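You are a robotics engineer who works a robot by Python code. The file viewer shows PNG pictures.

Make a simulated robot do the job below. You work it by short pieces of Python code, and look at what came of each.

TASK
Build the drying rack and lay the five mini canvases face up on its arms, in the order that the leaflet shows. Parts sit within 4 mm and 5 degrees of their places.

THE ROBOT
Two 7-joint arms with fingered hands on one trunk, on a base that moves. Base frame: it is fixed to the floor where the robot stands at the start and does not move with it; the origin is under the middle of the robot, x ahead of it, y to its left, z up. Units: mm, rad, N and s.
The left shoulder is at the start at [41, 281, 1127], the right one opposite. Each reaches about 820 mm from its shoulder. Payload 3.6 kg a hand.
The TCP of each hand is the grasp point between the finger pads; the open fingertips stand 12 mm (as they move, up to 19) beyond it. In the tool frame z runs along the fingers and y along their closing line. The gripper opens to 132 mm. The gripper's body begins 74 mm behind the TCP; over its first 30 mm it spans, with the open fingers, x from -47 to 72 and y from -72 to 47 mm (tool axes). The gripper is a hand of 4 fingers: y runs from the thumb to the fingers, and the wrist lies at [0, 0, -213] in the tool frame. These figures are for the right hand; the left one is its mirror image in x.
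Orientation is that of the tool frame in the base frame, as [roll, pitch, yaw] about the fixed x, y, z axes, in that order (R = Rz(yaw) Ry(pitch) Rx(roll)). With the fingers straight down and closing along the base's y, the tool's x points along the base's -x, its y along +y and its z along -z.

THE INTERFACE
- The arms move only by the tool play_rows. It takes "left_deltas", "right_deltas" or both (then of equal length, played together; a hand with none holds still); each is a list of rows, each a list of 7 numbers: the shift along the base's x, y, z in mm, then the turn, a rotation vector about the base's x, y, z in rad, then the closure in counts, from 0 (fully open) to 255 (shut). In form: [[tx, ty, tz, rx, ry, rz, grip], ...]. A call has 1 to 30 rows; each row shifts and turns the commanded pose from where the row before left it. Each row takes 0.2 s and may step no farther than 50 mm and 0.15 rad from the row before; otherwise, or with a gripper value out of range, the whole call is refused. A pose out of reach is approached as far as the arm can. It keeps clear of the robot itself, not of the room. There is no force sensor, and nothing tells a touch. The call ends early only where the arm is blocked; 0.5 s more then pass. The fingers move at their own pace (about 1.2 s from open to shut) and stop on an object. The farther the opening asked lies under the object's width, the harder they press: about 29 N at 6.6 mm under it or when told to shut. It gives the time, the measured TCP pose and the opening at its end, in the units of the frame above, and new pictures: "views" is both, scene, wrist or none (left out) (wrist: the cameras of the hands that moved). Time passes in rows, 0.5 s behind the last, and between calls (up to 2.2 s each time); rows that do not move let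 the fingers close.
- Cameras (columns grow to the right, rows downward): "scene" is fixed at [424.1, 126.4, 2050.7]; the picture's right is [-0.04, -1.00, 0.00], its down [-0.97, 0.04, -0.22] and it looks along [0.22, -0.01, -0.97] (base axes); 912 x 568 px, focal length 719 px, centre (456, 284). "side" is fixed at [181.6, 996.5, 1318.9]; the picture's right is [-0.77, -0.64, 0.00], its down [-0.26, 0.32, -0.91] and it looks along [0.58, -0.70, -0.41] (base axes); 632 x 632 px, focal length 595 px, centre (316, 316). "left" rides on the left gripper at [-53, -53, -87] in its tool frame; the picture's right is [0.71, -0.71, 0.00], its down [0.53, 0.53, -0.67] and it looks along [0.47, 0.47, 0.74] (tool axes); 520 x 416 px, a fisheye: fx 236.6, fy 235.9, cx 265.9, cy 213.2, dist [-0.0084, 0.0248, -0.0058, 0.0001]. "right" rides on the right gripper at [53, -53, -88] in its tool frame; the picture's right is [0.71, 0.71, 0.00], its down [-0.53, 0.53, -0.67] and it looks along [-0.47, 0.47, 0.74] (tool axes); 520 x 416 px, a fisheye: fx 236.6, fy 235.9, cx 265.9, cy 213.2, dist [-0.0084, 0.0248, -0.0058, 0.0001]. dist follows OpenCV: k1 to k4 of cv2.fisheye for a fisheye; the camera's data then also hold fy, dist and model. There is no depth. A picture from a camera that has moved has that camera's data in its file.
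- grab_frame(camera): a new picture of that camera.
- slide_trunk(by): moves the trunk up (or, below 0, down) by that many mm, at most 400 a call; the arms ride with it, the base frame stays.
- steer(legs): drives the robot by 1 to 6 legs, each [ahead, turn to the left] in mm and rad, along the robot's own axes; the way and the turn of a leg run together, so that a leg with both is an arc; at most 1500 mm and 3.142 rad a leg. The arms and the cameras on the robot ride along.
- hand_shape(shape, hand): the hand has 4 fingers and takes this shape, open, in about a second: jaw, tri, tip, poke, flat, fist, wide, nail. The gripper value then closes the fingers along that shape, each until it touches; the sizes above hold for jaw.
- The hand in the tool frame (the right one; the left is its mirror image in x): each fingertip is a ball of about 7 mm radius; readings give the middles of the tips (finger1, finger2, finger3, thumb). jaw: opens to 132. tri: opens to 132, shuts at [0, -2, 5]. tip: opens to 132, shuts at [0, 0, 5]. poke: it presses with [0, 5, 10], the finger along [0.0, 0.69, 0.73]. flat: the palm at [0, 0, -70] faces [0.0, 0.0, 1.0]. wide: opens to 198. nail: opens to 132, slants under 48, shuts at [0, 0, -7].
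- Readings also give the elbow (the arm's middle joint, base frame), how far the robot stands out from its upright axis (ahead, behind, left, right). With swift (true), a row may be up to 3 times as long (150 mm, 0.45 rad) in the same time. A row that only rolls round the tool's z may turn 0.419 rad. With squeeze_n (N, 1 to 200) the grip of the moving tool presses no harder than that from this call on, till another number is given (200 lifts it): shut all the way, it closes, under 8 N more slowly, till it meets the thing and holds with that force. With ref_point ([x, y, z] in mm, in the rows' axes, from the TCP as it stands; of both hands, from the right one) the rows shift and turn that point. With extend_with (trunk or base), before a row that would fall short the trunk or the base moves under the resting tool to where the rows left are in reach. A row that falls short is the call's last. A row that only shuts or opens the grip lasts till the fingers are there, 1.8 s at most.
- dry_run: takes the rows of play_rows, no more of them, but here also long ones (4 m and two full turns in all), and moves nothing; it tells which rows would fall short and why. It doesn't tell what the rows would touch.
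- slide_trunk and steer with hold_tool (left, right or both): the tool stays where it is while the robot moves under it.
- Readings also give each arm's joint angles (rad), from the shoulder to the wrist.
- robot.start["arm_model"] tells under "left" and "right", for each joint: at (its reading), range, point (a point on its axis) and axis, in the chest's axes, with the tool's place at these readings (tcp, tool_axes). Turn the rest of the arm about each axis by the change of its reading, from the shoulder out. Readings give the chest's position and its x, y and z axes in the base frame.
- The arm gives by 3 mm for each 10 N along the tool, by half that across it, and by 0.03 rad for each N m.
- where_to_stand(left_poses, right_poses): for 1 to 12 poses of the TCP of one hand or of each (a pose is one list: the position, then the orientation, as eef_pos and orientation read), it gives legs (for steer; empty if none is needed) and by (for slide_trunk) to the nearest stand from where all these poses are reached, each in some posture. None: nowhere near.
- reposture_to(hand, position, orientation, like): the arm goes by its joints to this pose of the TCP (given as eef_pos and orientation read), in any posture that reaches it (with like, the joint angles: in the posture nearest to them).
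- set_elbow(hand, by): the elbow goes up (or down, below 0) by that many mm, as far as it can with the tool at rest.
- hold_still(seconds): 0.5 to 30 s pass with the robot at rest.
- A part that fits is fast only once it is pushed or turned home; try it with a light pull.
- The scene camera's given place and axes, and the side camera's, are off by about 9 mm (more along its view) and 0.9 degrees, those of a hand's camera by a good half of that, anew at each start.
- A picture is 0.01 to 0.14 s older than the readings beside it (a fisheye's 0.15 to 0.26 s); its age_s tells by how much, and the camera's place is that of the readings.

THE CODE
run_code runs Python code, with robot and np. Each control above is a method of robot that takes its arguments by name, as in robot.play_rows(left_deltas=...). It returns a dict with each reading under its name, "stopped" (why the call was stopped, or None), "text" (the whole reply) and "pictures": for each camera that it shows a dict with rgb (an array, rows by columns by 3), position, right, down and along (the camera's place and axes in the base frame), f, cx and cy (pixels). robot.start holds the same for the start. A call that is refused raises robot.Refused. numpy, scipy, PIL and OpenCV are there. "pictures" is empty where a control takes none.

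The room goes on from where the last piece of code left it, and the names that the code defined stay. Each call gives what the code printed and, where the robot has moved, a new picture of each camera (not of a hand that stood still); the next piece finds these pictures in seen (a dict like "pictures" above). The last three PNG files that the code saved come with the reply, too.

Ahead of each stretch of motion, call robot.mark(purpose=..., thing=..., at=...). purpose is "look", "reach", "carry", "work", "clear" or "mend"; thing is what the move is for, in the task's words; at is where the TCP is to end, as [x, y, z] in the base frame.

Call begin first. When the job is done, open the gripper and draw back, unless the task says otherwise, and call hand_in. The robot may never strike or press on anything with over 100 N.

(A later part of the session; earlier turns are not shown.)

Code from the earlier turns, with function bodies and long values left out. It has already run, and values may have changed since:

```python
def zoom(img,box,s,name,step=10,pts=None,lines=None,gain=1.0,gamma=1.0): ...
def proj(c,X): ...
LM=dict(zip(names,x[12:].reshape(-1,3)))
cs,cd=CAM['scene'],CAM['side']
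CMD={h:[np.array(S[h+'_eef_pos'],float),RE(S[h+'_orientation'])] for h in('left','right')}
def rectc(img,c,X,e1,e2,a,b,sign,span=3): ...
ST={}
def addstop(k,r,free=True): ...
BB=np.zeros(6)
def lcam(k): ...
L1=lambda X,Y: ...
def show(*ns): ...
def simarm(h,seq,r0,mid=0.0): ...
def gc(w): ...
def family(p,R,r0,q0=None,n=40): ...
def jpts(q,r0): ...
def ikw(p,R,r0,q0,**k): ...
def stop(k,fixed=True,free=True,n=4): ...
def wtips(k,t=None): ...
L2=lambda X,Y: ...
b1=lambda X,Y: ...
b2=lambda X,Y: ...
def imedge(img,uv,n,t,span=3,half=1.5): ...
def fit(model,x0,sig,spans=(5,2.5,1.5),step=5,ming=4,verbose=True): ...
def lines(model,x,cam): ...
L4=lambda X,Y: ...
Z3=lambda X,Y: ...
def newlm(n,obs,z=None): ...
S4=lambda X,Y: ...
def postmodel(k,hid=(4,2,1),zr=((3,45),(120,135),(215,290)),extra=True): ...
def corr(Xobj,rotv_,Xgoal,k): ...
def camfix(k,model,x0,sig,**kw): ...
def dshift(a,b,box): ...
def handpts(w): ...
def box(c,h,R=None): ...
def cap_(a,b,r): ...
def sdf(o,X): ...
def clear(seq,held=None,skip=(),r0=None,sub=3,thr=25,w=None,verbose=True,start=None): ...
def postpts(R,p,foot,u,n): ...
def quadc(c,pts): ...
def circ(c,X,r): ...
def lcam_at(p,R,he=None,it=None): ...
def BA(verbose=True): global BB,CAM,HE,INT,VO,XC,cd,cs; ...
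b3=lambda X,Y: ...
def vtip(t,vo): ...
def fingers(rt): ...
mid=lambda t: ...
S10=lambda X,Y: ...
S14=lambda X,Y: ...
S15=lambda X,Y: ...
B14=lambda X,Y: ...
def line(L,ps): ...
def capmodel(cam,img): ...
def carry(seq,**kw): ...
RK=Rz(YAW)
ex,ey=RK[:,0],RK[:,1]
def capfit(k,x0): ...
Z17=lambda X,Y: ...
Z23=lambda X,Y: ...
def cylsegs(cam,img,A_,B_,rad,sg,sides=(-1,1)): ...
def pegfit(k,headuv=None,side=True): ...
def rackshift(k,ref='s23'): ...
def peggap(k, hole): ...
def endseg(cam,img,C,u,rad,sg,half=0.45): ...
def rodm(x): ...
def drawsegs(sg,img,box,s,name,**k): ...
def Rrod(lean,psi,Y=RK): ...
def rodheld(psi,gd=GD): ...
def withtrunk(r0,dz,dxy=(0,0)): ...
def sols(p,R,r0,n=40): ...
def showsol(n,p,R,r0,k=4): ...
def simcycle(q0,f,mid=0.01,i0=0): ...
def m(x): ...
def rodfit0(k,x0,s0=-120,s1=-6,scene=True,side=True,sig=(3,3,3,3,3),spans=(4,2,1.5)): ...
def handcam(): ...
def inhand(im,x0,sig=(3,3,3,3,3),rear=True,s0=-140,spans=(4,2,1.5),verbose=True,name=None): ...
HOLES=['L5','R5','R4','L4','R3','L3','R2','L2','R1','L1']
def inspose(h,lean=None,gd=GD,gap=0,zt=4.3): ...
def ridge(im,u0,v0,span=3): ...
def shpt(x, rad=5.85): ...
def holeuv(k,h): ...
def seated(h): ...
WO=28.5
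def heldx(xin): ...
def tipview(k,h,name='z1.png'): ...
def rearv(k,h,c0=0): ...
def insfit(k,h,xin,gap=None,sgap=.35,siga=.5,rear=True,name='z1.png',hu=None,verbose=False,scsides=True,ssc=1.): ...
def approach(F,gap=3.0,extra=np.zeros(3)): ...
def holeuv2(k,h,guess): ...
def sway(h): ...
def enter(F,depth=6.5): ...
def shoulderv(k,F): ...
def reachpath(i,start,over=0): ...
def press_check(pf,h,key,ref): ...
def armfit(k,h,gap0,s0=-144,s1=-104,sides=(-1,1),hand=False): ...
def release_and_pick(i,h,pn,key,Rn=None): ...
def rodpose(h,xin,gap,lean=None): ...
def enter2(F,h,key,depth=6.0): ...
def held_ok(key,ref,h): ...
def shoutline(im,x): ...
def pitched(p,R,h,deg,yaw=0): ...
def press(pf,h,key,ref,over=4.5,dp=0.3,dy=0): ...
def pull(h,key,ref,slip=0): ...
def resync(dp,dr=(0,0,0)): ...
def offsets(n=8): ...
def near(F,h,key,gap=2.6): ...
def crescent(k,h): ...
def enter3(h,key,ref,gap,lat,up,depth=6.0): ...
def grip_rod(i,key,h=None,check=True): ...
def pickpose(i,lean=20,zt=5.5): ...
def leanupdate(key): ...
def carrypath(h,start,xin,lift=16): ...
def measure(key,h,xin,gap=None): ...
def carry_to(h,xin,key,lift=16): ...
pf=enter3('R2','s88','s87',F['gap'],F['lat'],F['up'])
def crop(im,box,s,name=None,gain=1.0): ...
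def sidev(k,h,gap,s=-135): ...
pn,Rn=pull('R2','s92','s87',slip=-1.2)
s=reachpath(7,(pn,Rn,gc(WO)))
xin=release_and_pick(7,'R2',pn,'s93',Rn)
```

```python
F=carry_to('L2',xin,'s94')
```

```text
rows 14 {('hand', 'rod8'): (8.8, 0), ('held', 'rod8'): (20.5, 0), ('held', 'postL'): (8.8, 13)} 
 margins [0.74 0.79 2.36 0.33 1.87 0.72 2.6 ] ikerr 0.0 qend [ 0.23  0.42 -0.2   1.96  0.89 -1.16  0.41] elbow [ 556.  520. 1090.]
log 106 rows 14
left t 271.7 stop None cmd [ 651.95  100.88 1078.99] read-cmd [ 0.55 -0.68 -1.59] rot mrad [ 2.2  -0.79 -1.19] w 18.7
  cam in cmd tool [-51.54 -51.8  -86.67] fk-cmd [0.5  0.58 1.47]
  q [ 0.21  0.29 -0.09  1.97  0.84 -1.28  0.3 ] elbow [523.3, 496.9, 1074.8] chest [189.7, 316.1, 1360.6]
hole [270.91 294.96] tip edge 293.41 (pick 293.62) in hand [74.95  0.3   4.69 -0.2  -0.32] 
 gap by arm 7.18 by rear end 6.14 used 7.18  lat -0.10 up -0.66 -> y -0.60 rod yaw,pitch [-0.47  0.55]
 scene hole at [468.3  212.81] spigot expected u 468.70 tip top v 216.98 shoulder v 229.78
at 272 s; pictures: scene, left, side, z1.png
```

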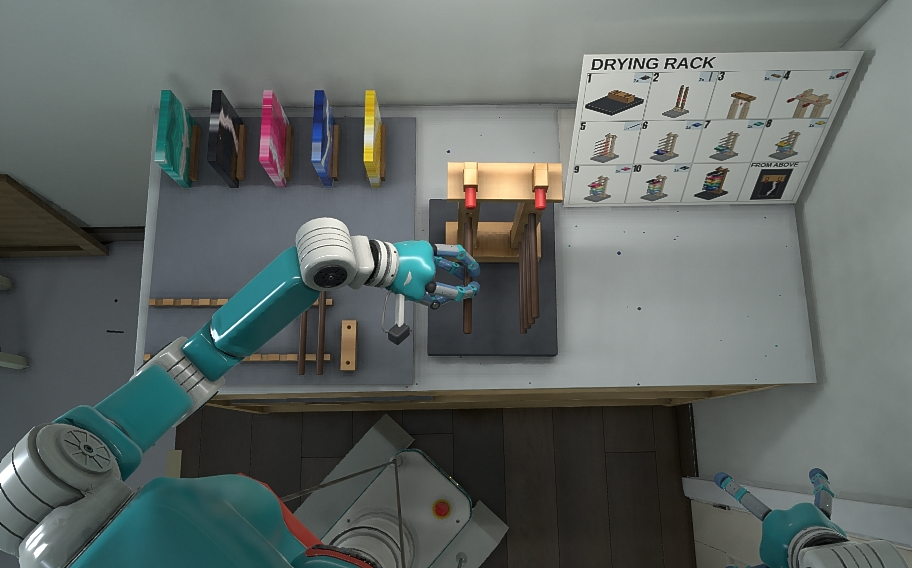

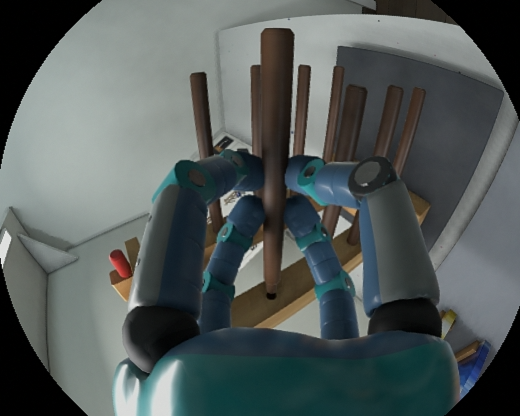

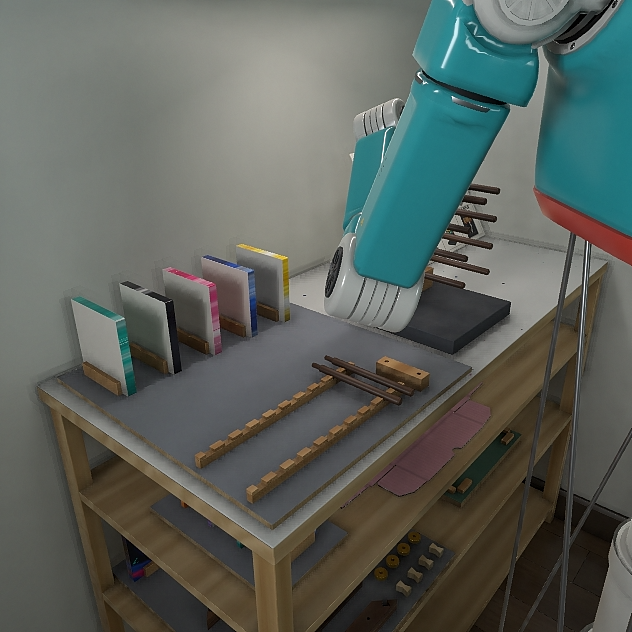

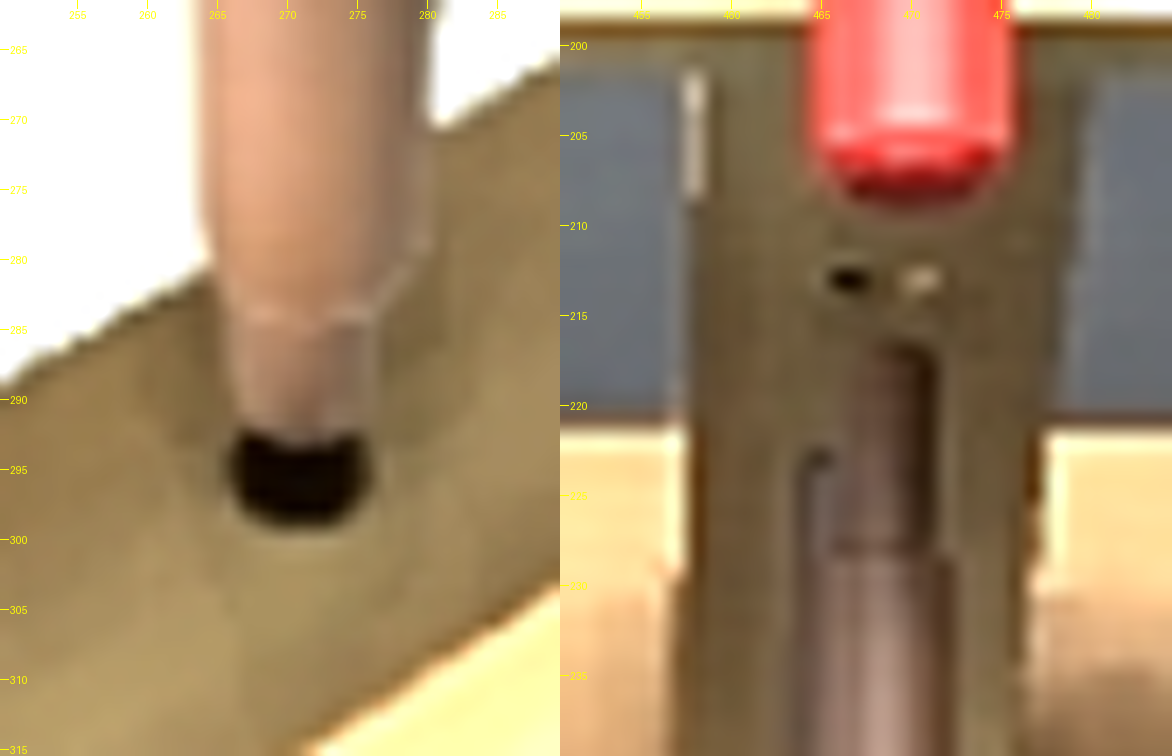

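```python
F=measure('s94','L2',xin,gap=6.5)
print('free rod',armfit('s94','L2',24.5),'seated L3 earlier',armfit('s93','L3',0))
pf=enter3('L2','s95','s94',F['gap'],F['lat'],F['up'])
print(armfit('s95','L2',12))
```

```text
hole [270.91 294.96] tip edge 293.41 (pick 293.62) in hand [74.95  0.3   4.69 -0.2  -0.32] 
 gap by arm 7.18 by rear end 6.14 used 6.50  lat -0.08 up -1.04 -> y -0.90 rod yaw,pitch [-0.47  0.55]
 scene hole at [468.3  212.81] spigot expected u 468.91 tip top v 216.58 shoulder v 229.37
free rod [-0.61  0.33] seated L3 earlier [-0.21 -0.75]
log 107 rows 6
left t 273.0 stop None cmd [ 666.65  101.22 1079.51] read-cmd [-0.15 -0.32  0.39] rot mrad [ 2.2  -0.79 -1.19] w 18.7
  cam in cmd tool [-53.02 -51.55 -88.16] fk-cmd [-0.25  0.67  2.16]
  q [ 0.24  0.3  -0.07  1.93  0.87 -1.28  0.28] elbow [531.7, 492.4, 1078.7] chest [189.6, 316.1, 1360.6]
deflection [-0.62  0.19  0.18] commanded depth 8.165496321000278
shift px: left top [ 0.01 -4.06] right top [ 0.1  -1.87] slab [ 0.01 -0.03] [-0.01 -0.94]
[-0.73  1.09]
at 273 s; pictures: scene, left, side, z1.png
```

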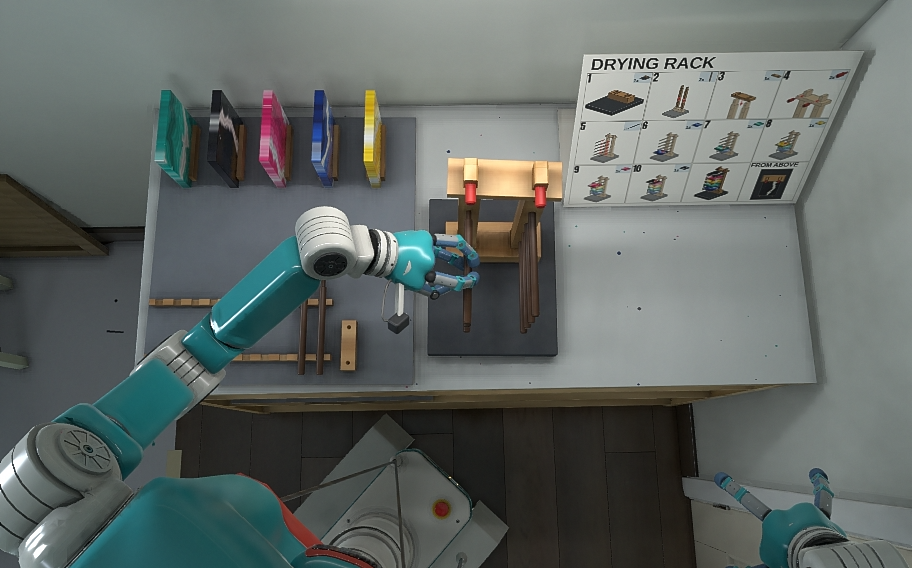

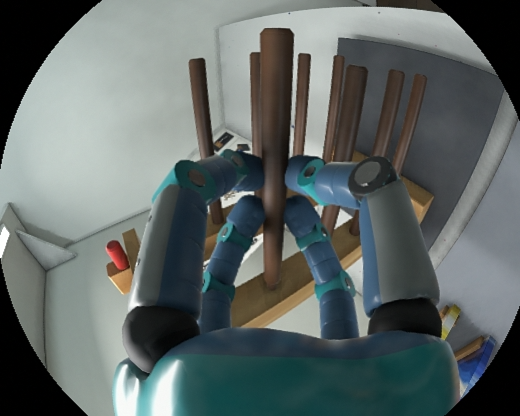

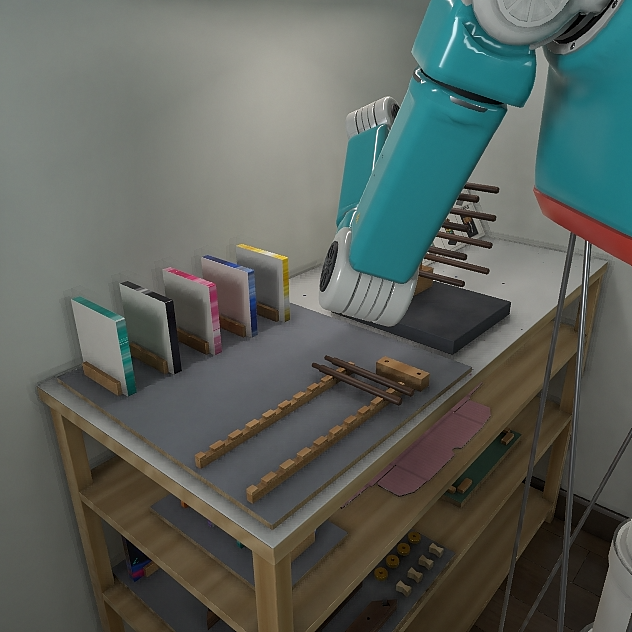

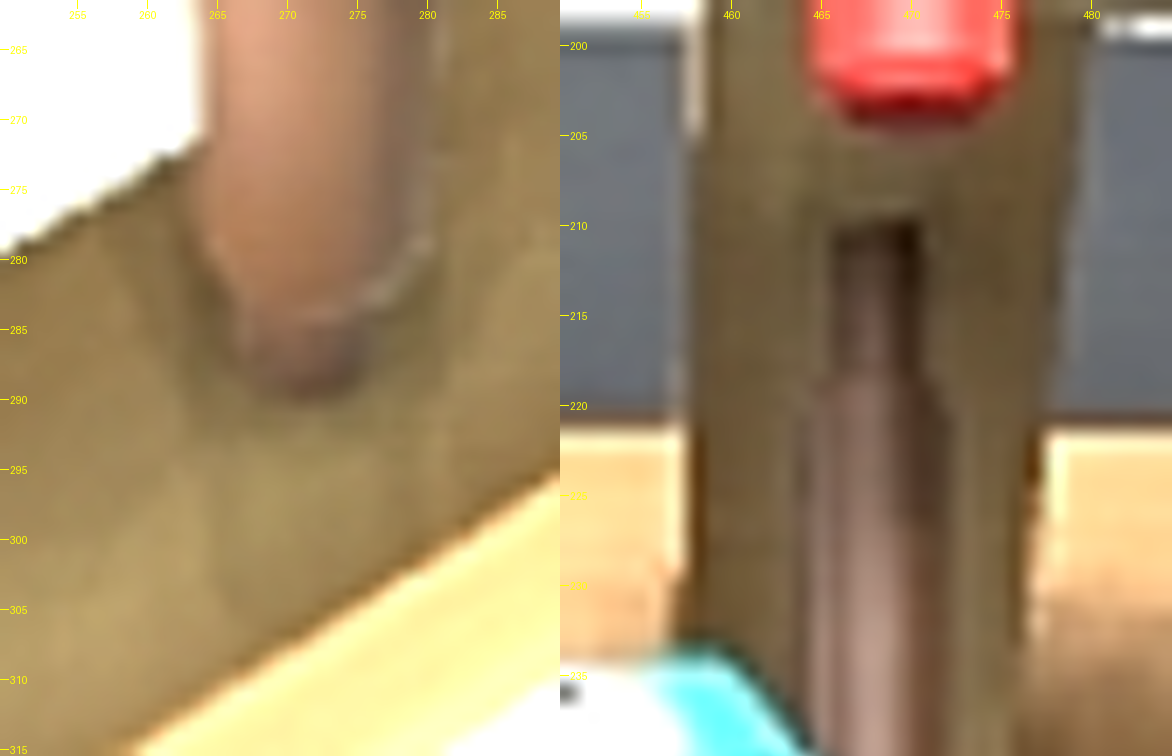

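```python
slip=press(pf,'L2','s96','s94',over=6.0,dp=0.1,dy=0.4);print(armfit('s96','L2',0))
```

```text
log 108 rows 7
left t 274.9 stop None cmd [ 685.52  100.03 1079.63] read-cmd [-4.42 -1.43  1.27] rot mrad [ 5.28  3.65 -8.32] w 18.6
  cam in cmd tool [-56.72 -55.7  -88.37] fk-cmd [-5.12  0.37  1.91]
  q [ 0.27  0.32 -0.05  1.88  0.9  -1.28  0.26] elbow [544.8, 491.2, 1082.3] chest [188.1, 315.8, 1359.9]
deflection [-4.84 -1.08  1.06]
shift px: left top [ 0.12 -6.87] right top [ 0.02 -3.93] slab [ 0.03 -0.1 ] [-0.12 -0.22]
axial slip -1.52
[-0.73  1.94]
at 275 s; pictures: scene, left, side, z1.png
```

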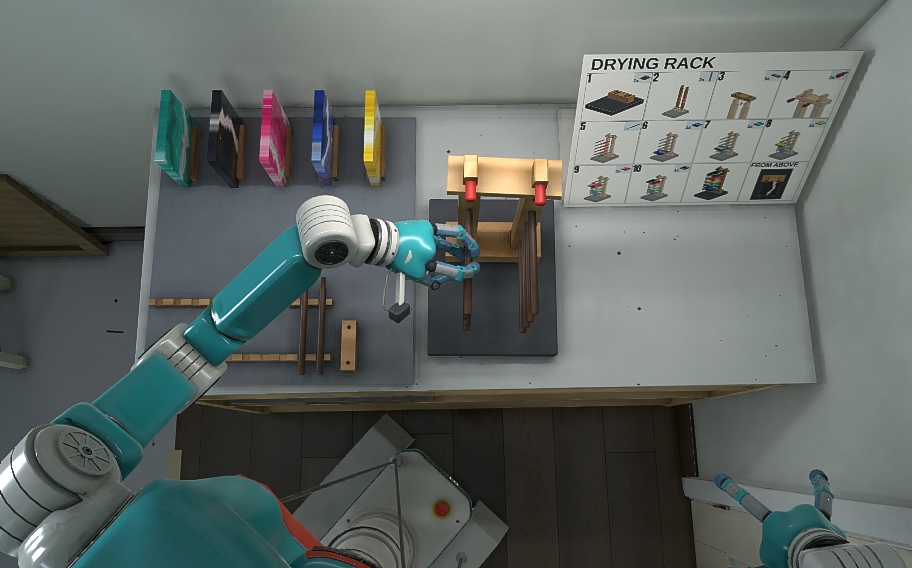

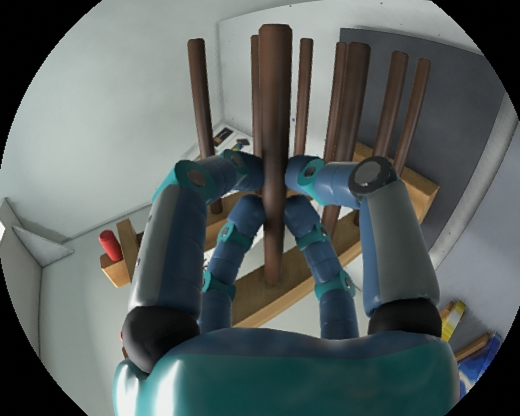

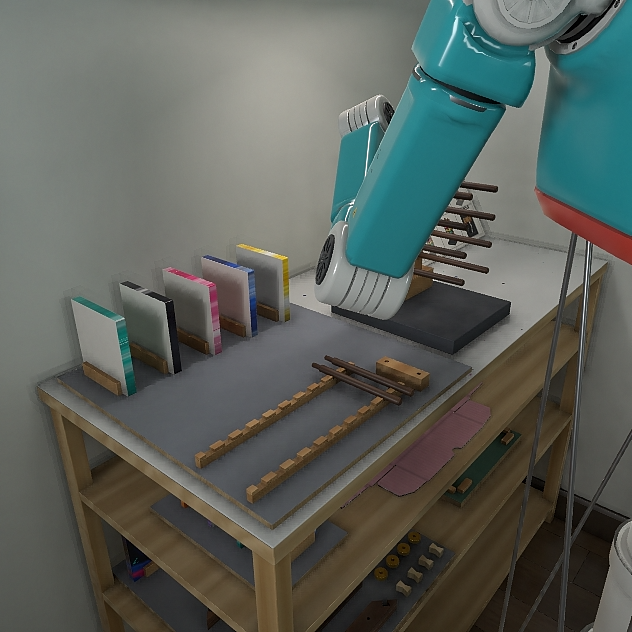

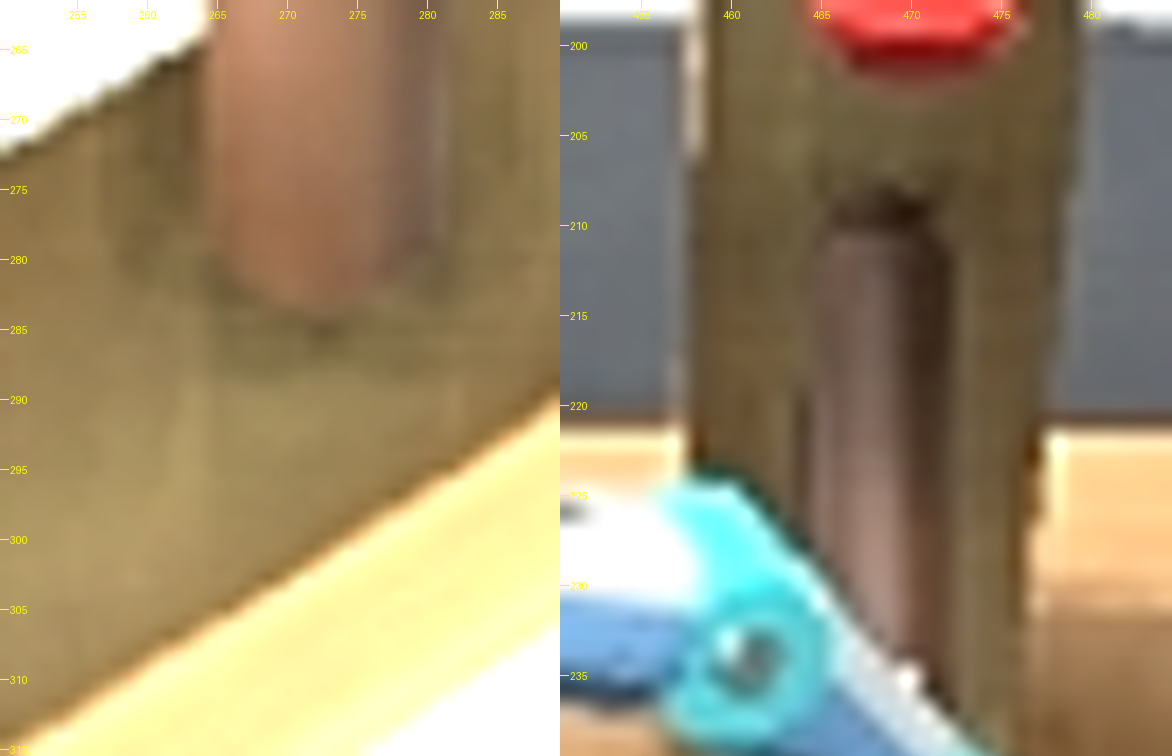

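```python
print(armfit('s96','L2',3.5),armfit('s96','L2',3.5,sides=(1,)),armfit('s96','L2',3.5,sides=(-1,)))
for k,g in [('s93',None),('s94',24.5),('s95',12.5),('s96',3.5)]:
    print(k,[sidev(k,h,g if h=='L2' else 0,s=-140) for h in (['L2'] if g else [])+['L3','L4','L5']])
print(armfit('s93','L3',0,sides=(1,)),armfit('s93','L3',0,sides=(-1,)))
zoom(ST['s96']['sd'],(420,170,520,300),7,'z2.png',pts=[proj(cd,LM[h]-150*ex) for h in HOLES])
zoom(ST['s96']['sc'],(450,270,490,340),12,'z1.png',gain=1.5)
```

```text
[-0.73  1.91] [-0.47  1.88] [-0.98  1.98]
s93 [np.float64(3.7), np.float64(1.05), np.float64(0.7)]
s94 [np.float64(-0.4), np.float64(1.4), np.float64(1.05), np.float64(0.8)]
s95 [np.float64(-1.5), np.float64(0.25), np.float64(4.05), np.float64(-0.85)]
s96 [np.float64(-2.75), np.float64(-1.45), np.float64(3.2), np.float64(2.6)]
[-0.44 -0.82] [ 0.01 -0.77]
at 275 s; pictures: z2.png, z1.png
```

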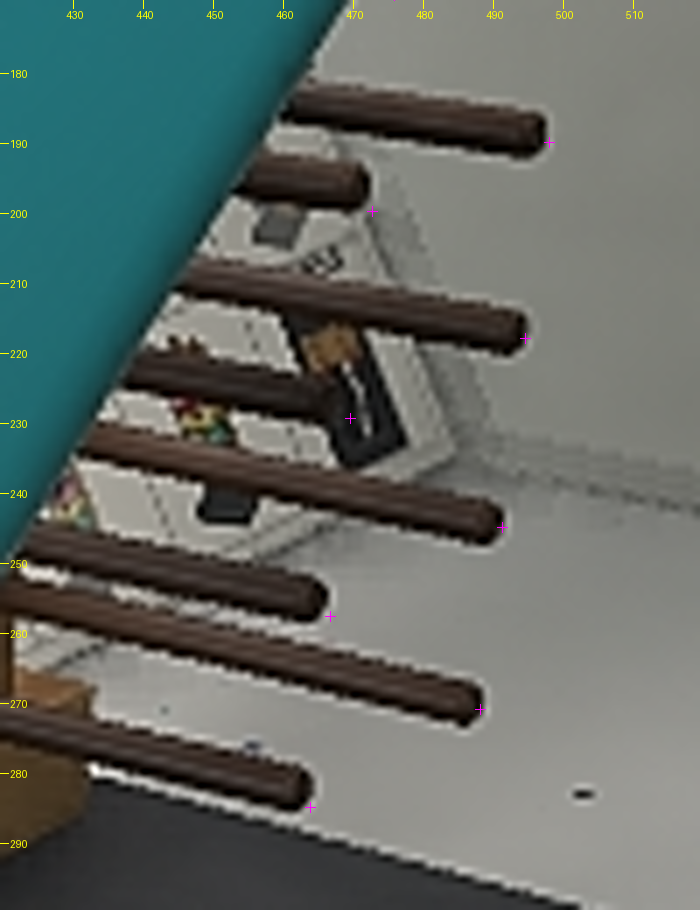

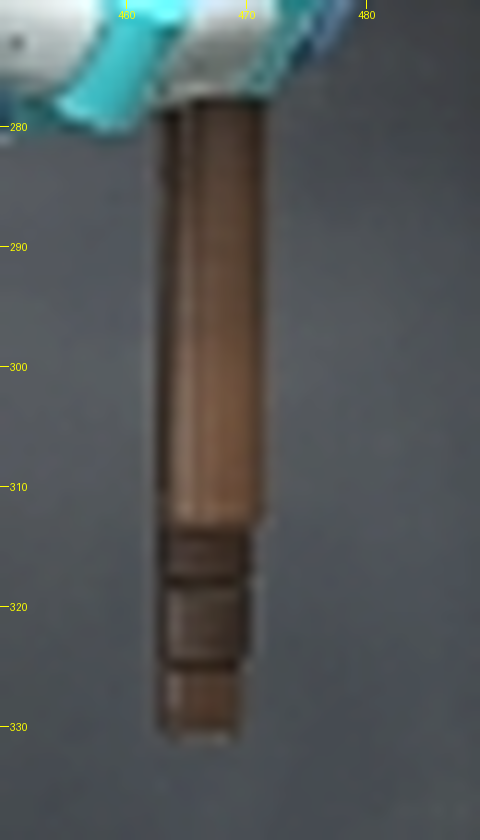

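```python
def more(h,key,ref,dp,dy,d=4.0):
    p0,R0=CMD['left'][0].copy(),CMD['left'][1].copy()
    robot.mark(purpose='work',thing='arm (dark rod)',at=list(map(float,p0+d*ex)))
    carry([(*pitched(p0+s*ex,R0,h,dp,dy),255) for s in (d*.3,d*.7,d,d)]);c,im=stop(key,free=False,n=8)
    pb,Rb=press.base;press.base=pitched(pb,Rb,h,dp,dy)
    print('deflection',(ST[key]['pr']-ST[key]['pc']-BB[:3])@RK);rackshift(key,ref);tipview(key,h)
    x=inhand(im,F['x'][:5],sig=(3,.5,.4,.5,.3),verbose=False);print('axial slip',(x[0]-F['x'][0]).round(2),x)
more('L2','s97','s94',-0.55,0)
```

```text
log 109 rows 4
left t 276.2 stop None cmd [ 689.48   99.88 1079.03] read-cmd [-5.18 -1.58 -0.33] rot mrad [  5.18   7.3  -12.92] w 18.7
  cam in cmd tool [-56.59 -54.49 -88.62] fk-cmd [-6.08  0.03  2.41]
  q [ 0.27  0.32 -0.05  1.87  0.91 -1.28  0.25] elbow [548.3, 490.1, 1083.1] chest [187.7, 315.7, 1359.9]
deflection [-5.59 -1.26 -0.53]
shift px: left top [ 0.08 -6.17] right top [ 0.06 -3.2 ] slab [ 0.01 -0.11] [-0.12  0.23]
axial slip -1.86 [73.09  0.24  4.77  0.48  2.12]
at 276 s; pictures: scene, left, side, z1.png
```

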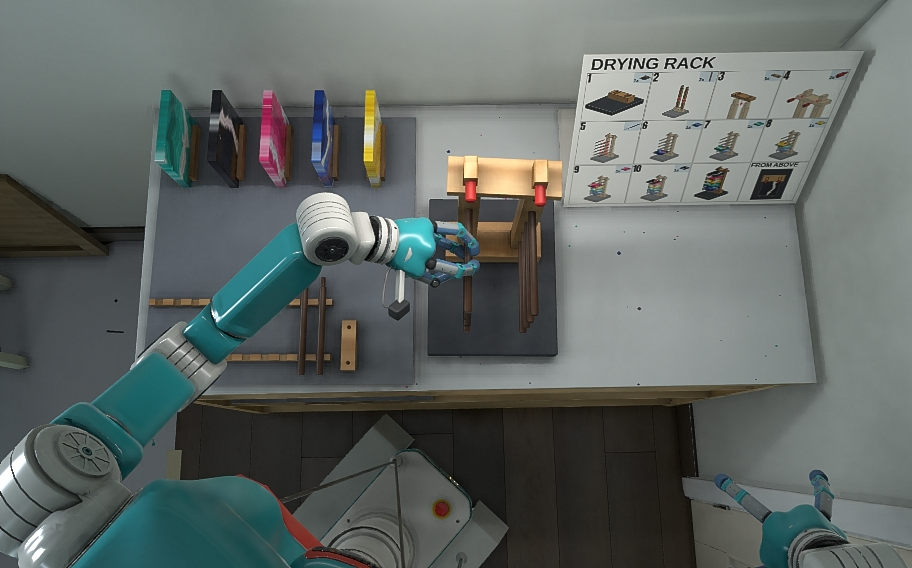

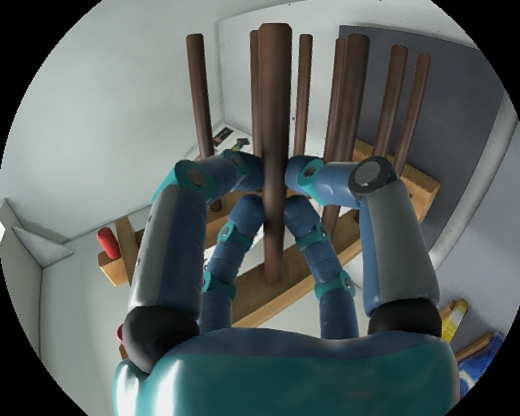

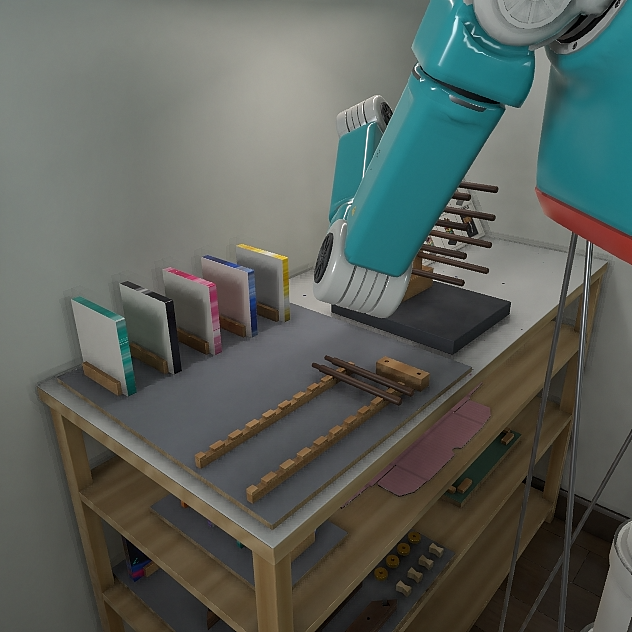

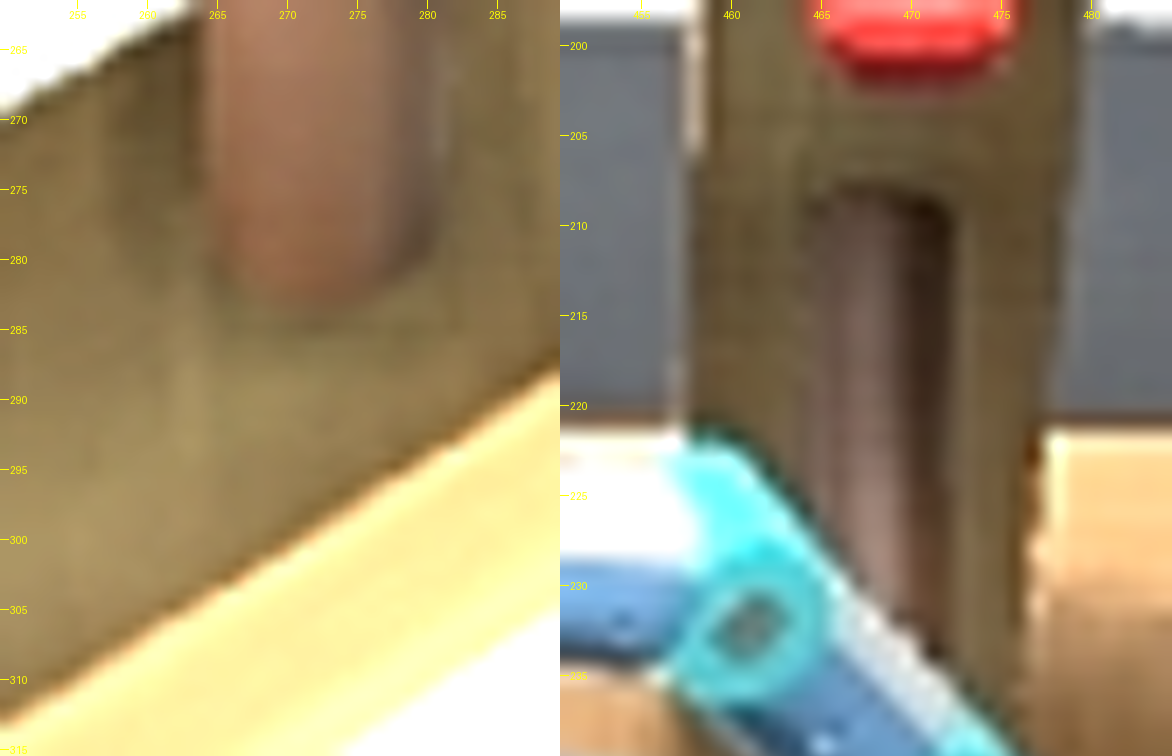

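```python
pn,Rn=pull('L2','s98','s94',slip=-1.3)
print(held_ok('s98','s94','L2'))
seated('L2')
s=reachpath(8,(pn,Rn,gc(WO)))
f=clear(s,start=(pn,Rn,gc(WO)),skip=('rod8','railF','railN','table','armL2'))
```

```text
log 110 rows 6
left t 277.9 stop None cmd [ 673.32  100.43 1077.3 ] read-cmd [ 2.48 -0.53  0.4 ] rot mrad [ 3.85  5.76 -1.12] w 18.9
  cam in cmd tool [-52.14 -49.85 -86.12] fk-cmd [ 0.87 -0.13  0.85]
  q [ 0.24  0.3  -0.06  1.91  0.86 -1.27  0.25] elbow [535.6, 489.9, 1078.6] chest [189.8, 314.6, 1360.5]
deflection [2.02 0.08 0.19]
shift px: left top [-0.66  2.41] right top [-0.    1.48] slab [ 0.01 -0.02] [-0.09  0.96]
post top forward px [-0.66  2.41] pull deflection 2.0
True
rows 13 {('hand', 'rod9'): (5.0, 12)} 
 margins [0.82 0.73 2.34 0.32 1.91 0.55 2.59] ikerr 0.0 qend [-0.31  0.67 -0.23  1.91  0.75 -1.13  0.19] elbow [ 479.  687. 1119.]
at 278 s; pictures: scene, left, side, z1.png
```

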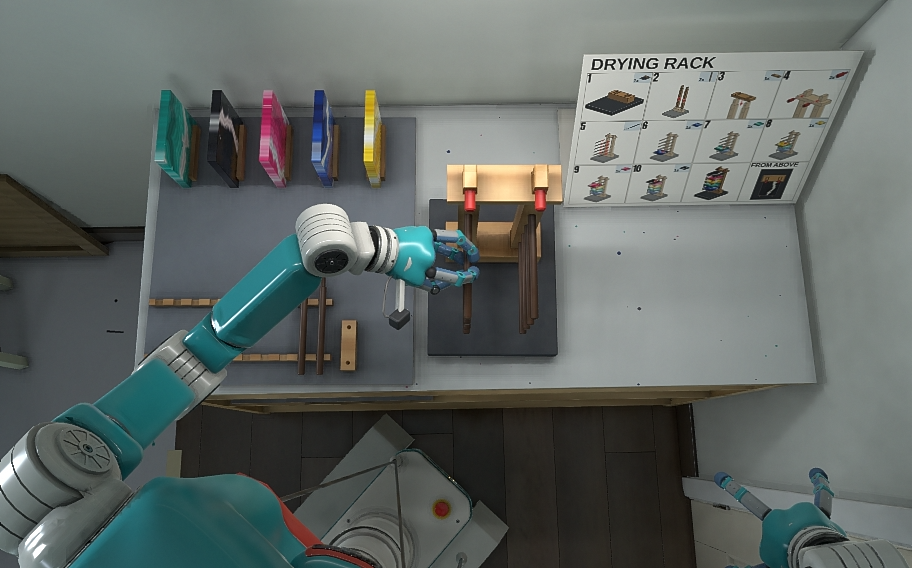

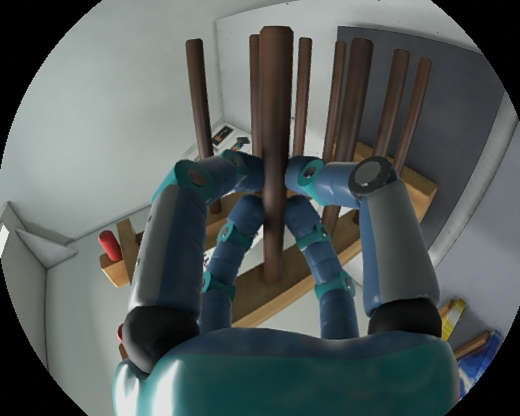

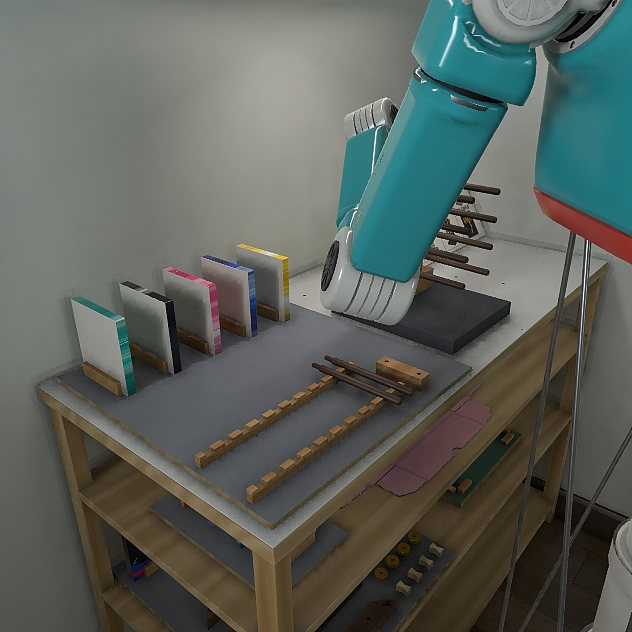

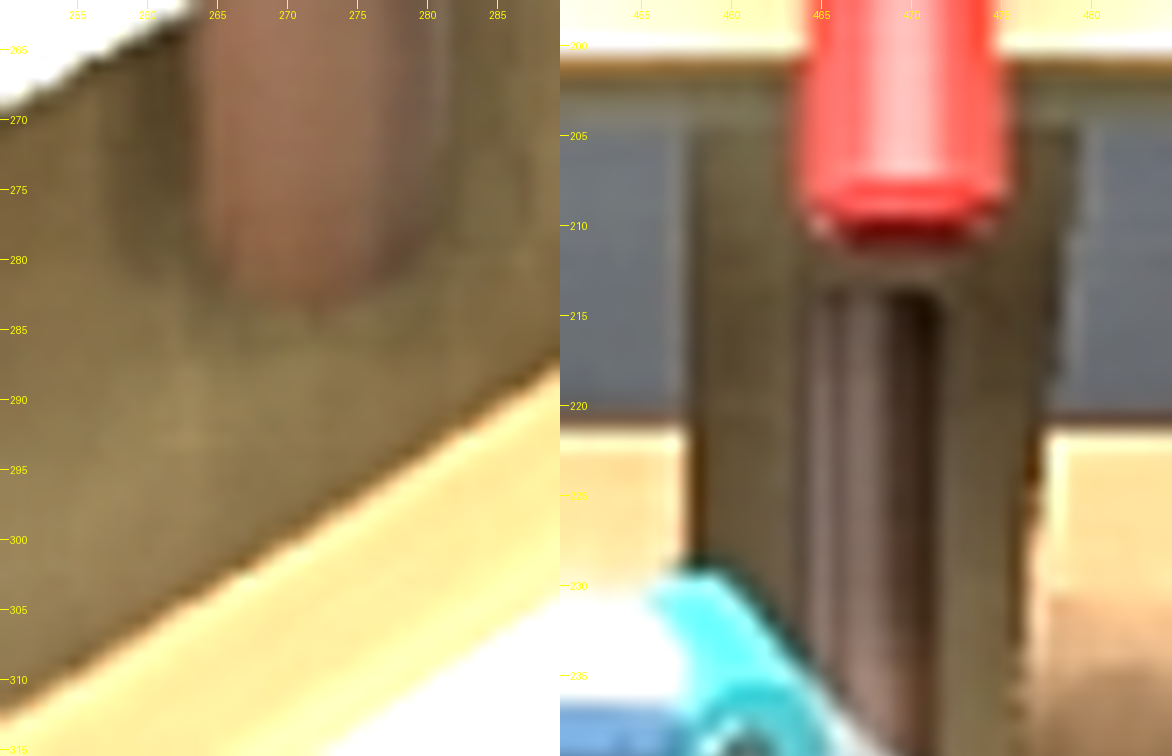

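```python
xin=release_and_pick(8,'L2',pn,'s99',Rn);leanupdate('s99')
s=carrypath('R1',(*CMD['left'],255),xin,16)
f=clear(s,held=heldx(xin),w=18,skip=('railF','railN','table'))
pp,Rp=rodpose('R1',xin,0)
f=clear([(pp+t*ex,Rp,255) for t in (-20,-10,0,5,8)],start=(pp-25*ex,Rp,255),w=18,r0=f)
f=clear([(pp,Rp,gc(WO))],start=(pp,Rp,gc(WO)),r0=f)
```

```text
rows 13 {('hand', 'rod9'): (5.0, 12)} 
 margins [0.82 0.73 2.34 0.32 1.91 0.55 2.59] ikerr 0.0 qend [-0.31  0.67 -0.23  1.91  0.75 -1.13  0.19] elbow [ 479.  687. 1119.]
log 111 rows 2
left t 279.4 stop None cmd [ 677.95  100.25 1077.85] read-cmd [ 1.55  0.25 -0.85] rot mrad [ 4.31 -0.84 -2.71] w 26.5
  q [ 0.25  0.3  -0.06  1.9   0.87 -1.27  0.25] elbow [538.6, 490.1, 1079.6] chest [189.4, 314.7, 1360.5]
log 112 rows 15
left t 282.5 stop None cmd [627.44 376.31 851.96] read-cmd [0.36 0.09 1.64] rot mrad [-0.13  3.53  0.41] w 28.3
  cam in cmd tool [-52.69 -51.87 -88.47] fk-cmd [ 0.79 -1.13  3.49]
  q [-0.33  0.52 -0.09  1.92  0.7  -1.25  0.05] elbow [446.8, 667.9, 1097.1] chest [190.2, 314.0, 1361.3]
before closing [74.49 -0.16  6.92 -0.07 -0.17]
log 113 rows 4
left t 284.0 stop None cmd [627.43 375.95 850.96] read-cmd [ 0.17 -0.75  1.34] rot mrad [-0.13  3.53  0.41] w 19.1
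  cam in cmd tool [-52.25 -52.18 -88.67] fk-cmd [ 0.98 -0.76  3.31]
  q [-0.33  0.51 -0.09  1.91  0.7  -1.25  0.05] elbow [446.9, 667.4, 1096.9] chest [190.3, 313.9, 1361.3]
in hand [74.61  0.21  4.96 -0.37 -0.75]
shift px: left top [-0.12  2.09] right top [0.02 2.45] slab [-0.38 -0.14] [0.23 2.13]
L [-0.12  2.09] R [0.02 2.45] 
rows 16 {('hand', 'rod9'): (7.6, 0), ('held', 'rod9'): (19.7, 0), ('held', 'postR'): (10.2, 15), ('held', 'cap'): (23.9, 15)} 
 margins [0.81 0.74 2.24 0.28 1.91 0.66 2.41] ikerr 0.0 qend [ 0.51  0.37 -0.32  1.81  0.81 -1.18  0.59] elbow [ 595.  437. 1122.]
rows 5 {('hand', 'pegR'): (6.4, 4), ('arm', 'cap'): (50.1, 4), ('hand', 'pegL'): (8.7, 4), ('arm', 'postL'): (49.0, 4), ('arm', 'pegL'): (53.1, 4), ('hand', 'cap'): (18.1, 4)} 
 margins [1.68 0.78 2.23 0.72 1.95 0.84 2.42] ikerr 0.0 qend [ 0.57  0.44 -0.33  1.71  0.92 -1.12  0.54] elbow [ 617.  441. 1140.]
rows 1 {('hand', 'cap'): (24.0, 0), ('hand', 'pegL'): (16.4, 0), ('hand', 'pegR'): (10.9, 0), ('arm', 'cap'): (54.2, 0), ('arm', 'postL'): (53.8, 0), ('arm', 'pegL'): (56.3, 0)} 
 margins [1.71 0.84 2.22 0.77 1.96 0.89 2.43] ikerr 0.0 qend [ 0.56  0.44 -0.35  1.74  0.9  -1.11  0.57] elbow [ 616.  442. 1138.]
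at 284 s; pictures: scene, left, side
```

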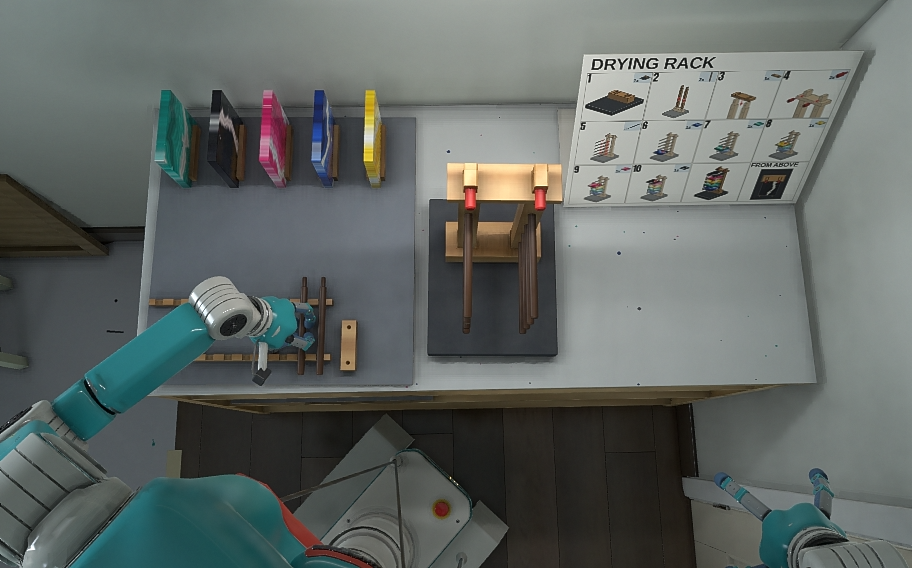

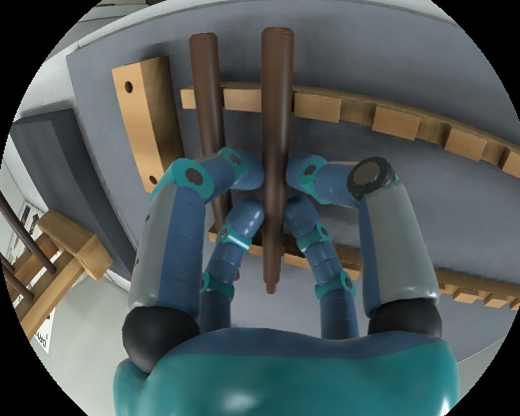

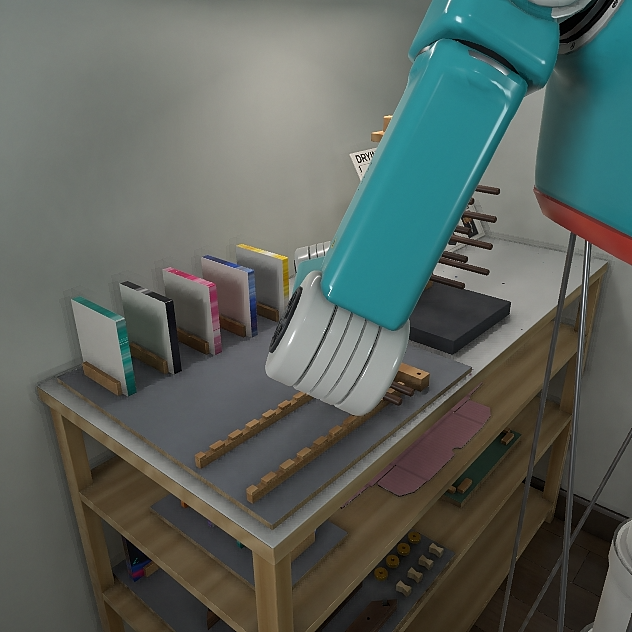

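```python
F=carry_to('R1',xin,'s100')
```

```text
rows 16 {('hand', 'rod9'): (7.6, 0), ('held', 'rod9'): (19.7, 0), ('held', 'postR'): (10.2, 15), ('held', 'cap'): (23.9, 15)} 
 margins [0.81 0.74 2.24 0.28 1.91 0.66 2.41] ikerr 0.0 qend [ 0.51  0.37 -0.32  1.81  0.81 -1.18  0.59] elbow [ 595.  437. 1122.]
log 114 rows 16
left t 287.3 stop None cmd [ 647.21   11.13 1128.92] read-cmd [ 1.69 -2.03  0.48] rot mrad [ 1.74  2.73 -2.52] w 19.0
  cam in cmd tool [-53.43 -49.8  -87.74] fk-cmd [ 1.05 -2.07  3.31]
  q [ 0.49  0.21 -0.18  1.8   0.74 -1.31  0.46] elbow [558.4, 411.5, 1107.2] chest [190.5, 313.7, 1361.3]
hole [272.3  294.53] tip edge 295.45 (pick 293.59) in hand [74.75  0.09  4.77 -0.26 -1.62] 
 gap by arm 6.72 by rear end 6.08 used 6.72  lat -1.55 up 1.40 -> y 0.26 rod yaw,pitch [0.72 0.15]
 scene hole at [535.2  202.64] spigot expected u 535.39 tip top v 206.09 shoulder v 219.55
at 287 s; pictures: scene, left, side, z1.png
```

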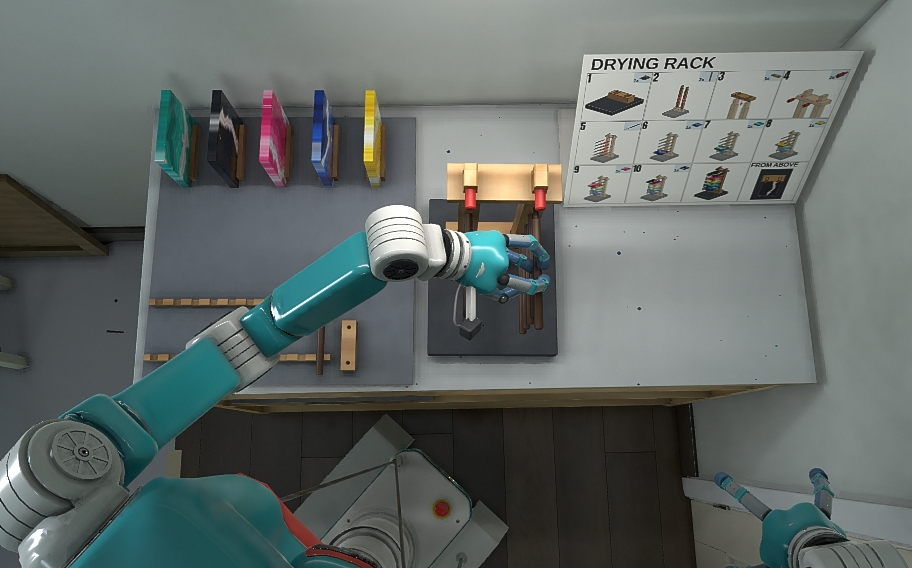

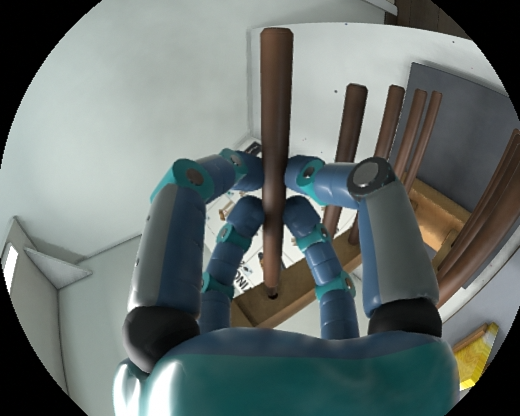

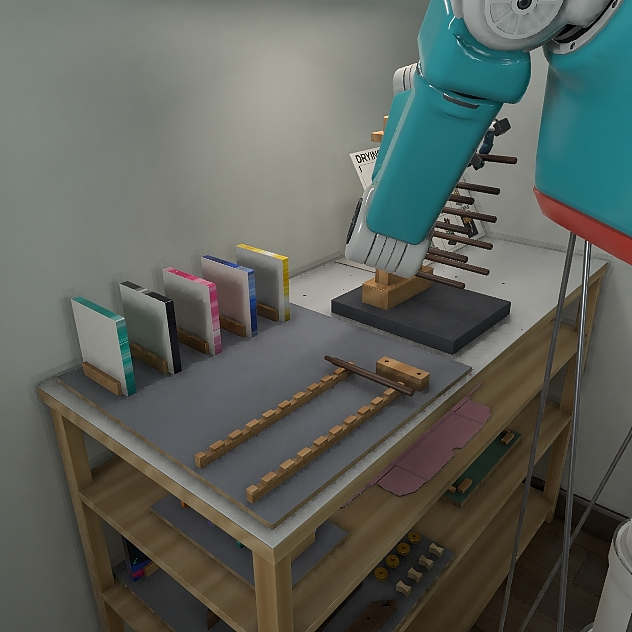

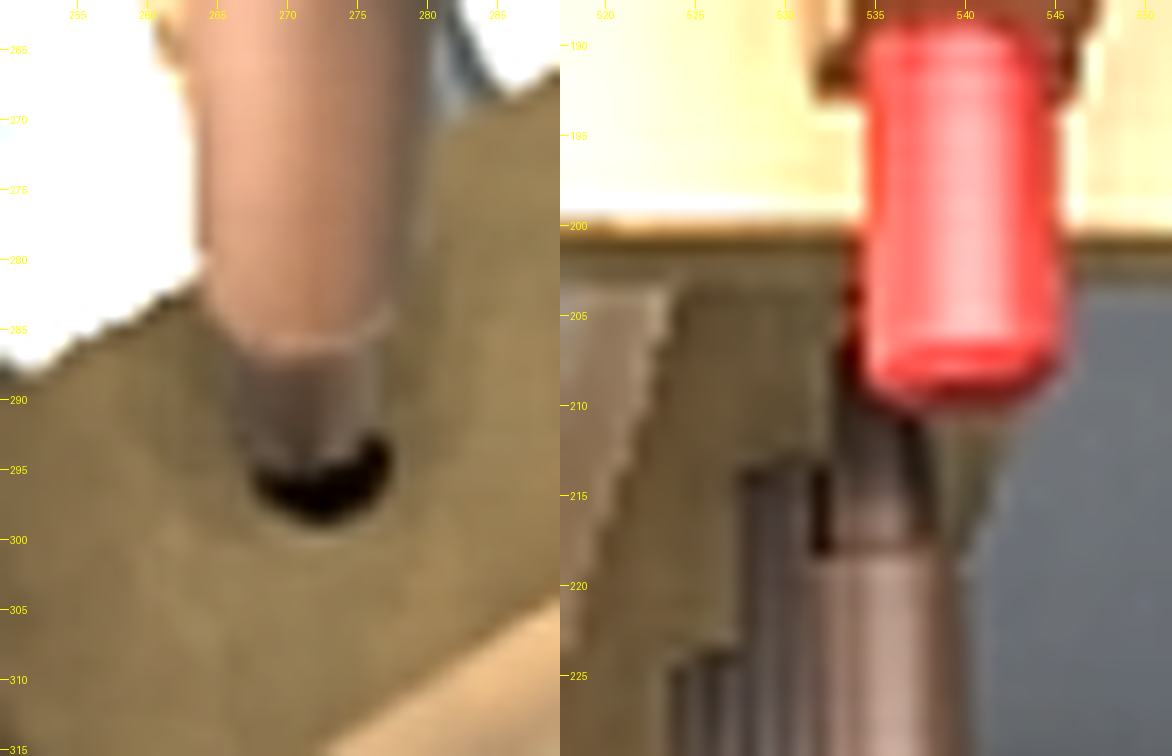

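```python
F=measure('s100','R1',xin,gap=6.35)
pf=enter3('R1','s101','s100',F['gap'],F['lat'],F['up'])
print('seated R2',armfit('s99','R2',0,sides=(1,)),'held',armfit('s101','R1',12,sides=(1,)))
for k,g in [('s100',24.3),('s101',12)]:
    print(k,[sidev(k,h,g if h=='R1' else 0) for h in ['R1','R2','R3','R4','R5']])
```

```text
hole [272.3  294.53] tip edge 295.45 (pick 293.59) in hand [74.75  0.09  4.77 -0.26 -1.62] 
 gap by arm 6.72 by rear end 6.08 used 6.35  lat -1.53 up 1.19 -> y 0.09 rod yaw,pitch [0.72 0.15]
 scene hole at [535.2  202.64] spigot expected u 535.50 tip top v 205.86 shoulder v 219.31
log 115 rows 6
left t 288.6 stop None cmd [ 662.18   10.46 1126.98] read-cmd [-0.58 -1.56  1.22] rot mrad [ 3.39  1.33 -6.11] w 19.1
  cam in cmd tool [-53.71 -51.16 -87.47] fk-cmd [ 0.33 -1.83  2.56]
  q [ 0.51  0.23 -0.16  1.76  0.77 -1.29  0.43] elbow [571.3, 411.6, 1110.3] chest [189.9, 313.7, 1361.3]
deflection [-0.99 -1.07  1.01] commanded depth 8.672812590945028
shift px: left top [-0.01 -3.39] right top None slab [-0.05 -0.06] [-0.22 -9.08]
seated R2 [ 0.49 -1.09] held [0.45 0.2 ]
s100 [np.float64(-1.7), np.float64(1.35), np.float64(1.25), np.float64(1.6), np.float64(1.45)]
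s101 [np.float64(-0.5), np.float64(-1.35), np.float64(-1.2), np.float64(-0.85), np.float64(-0.95)]
at 289 s; pictures: scene, left, side, z1.png
```

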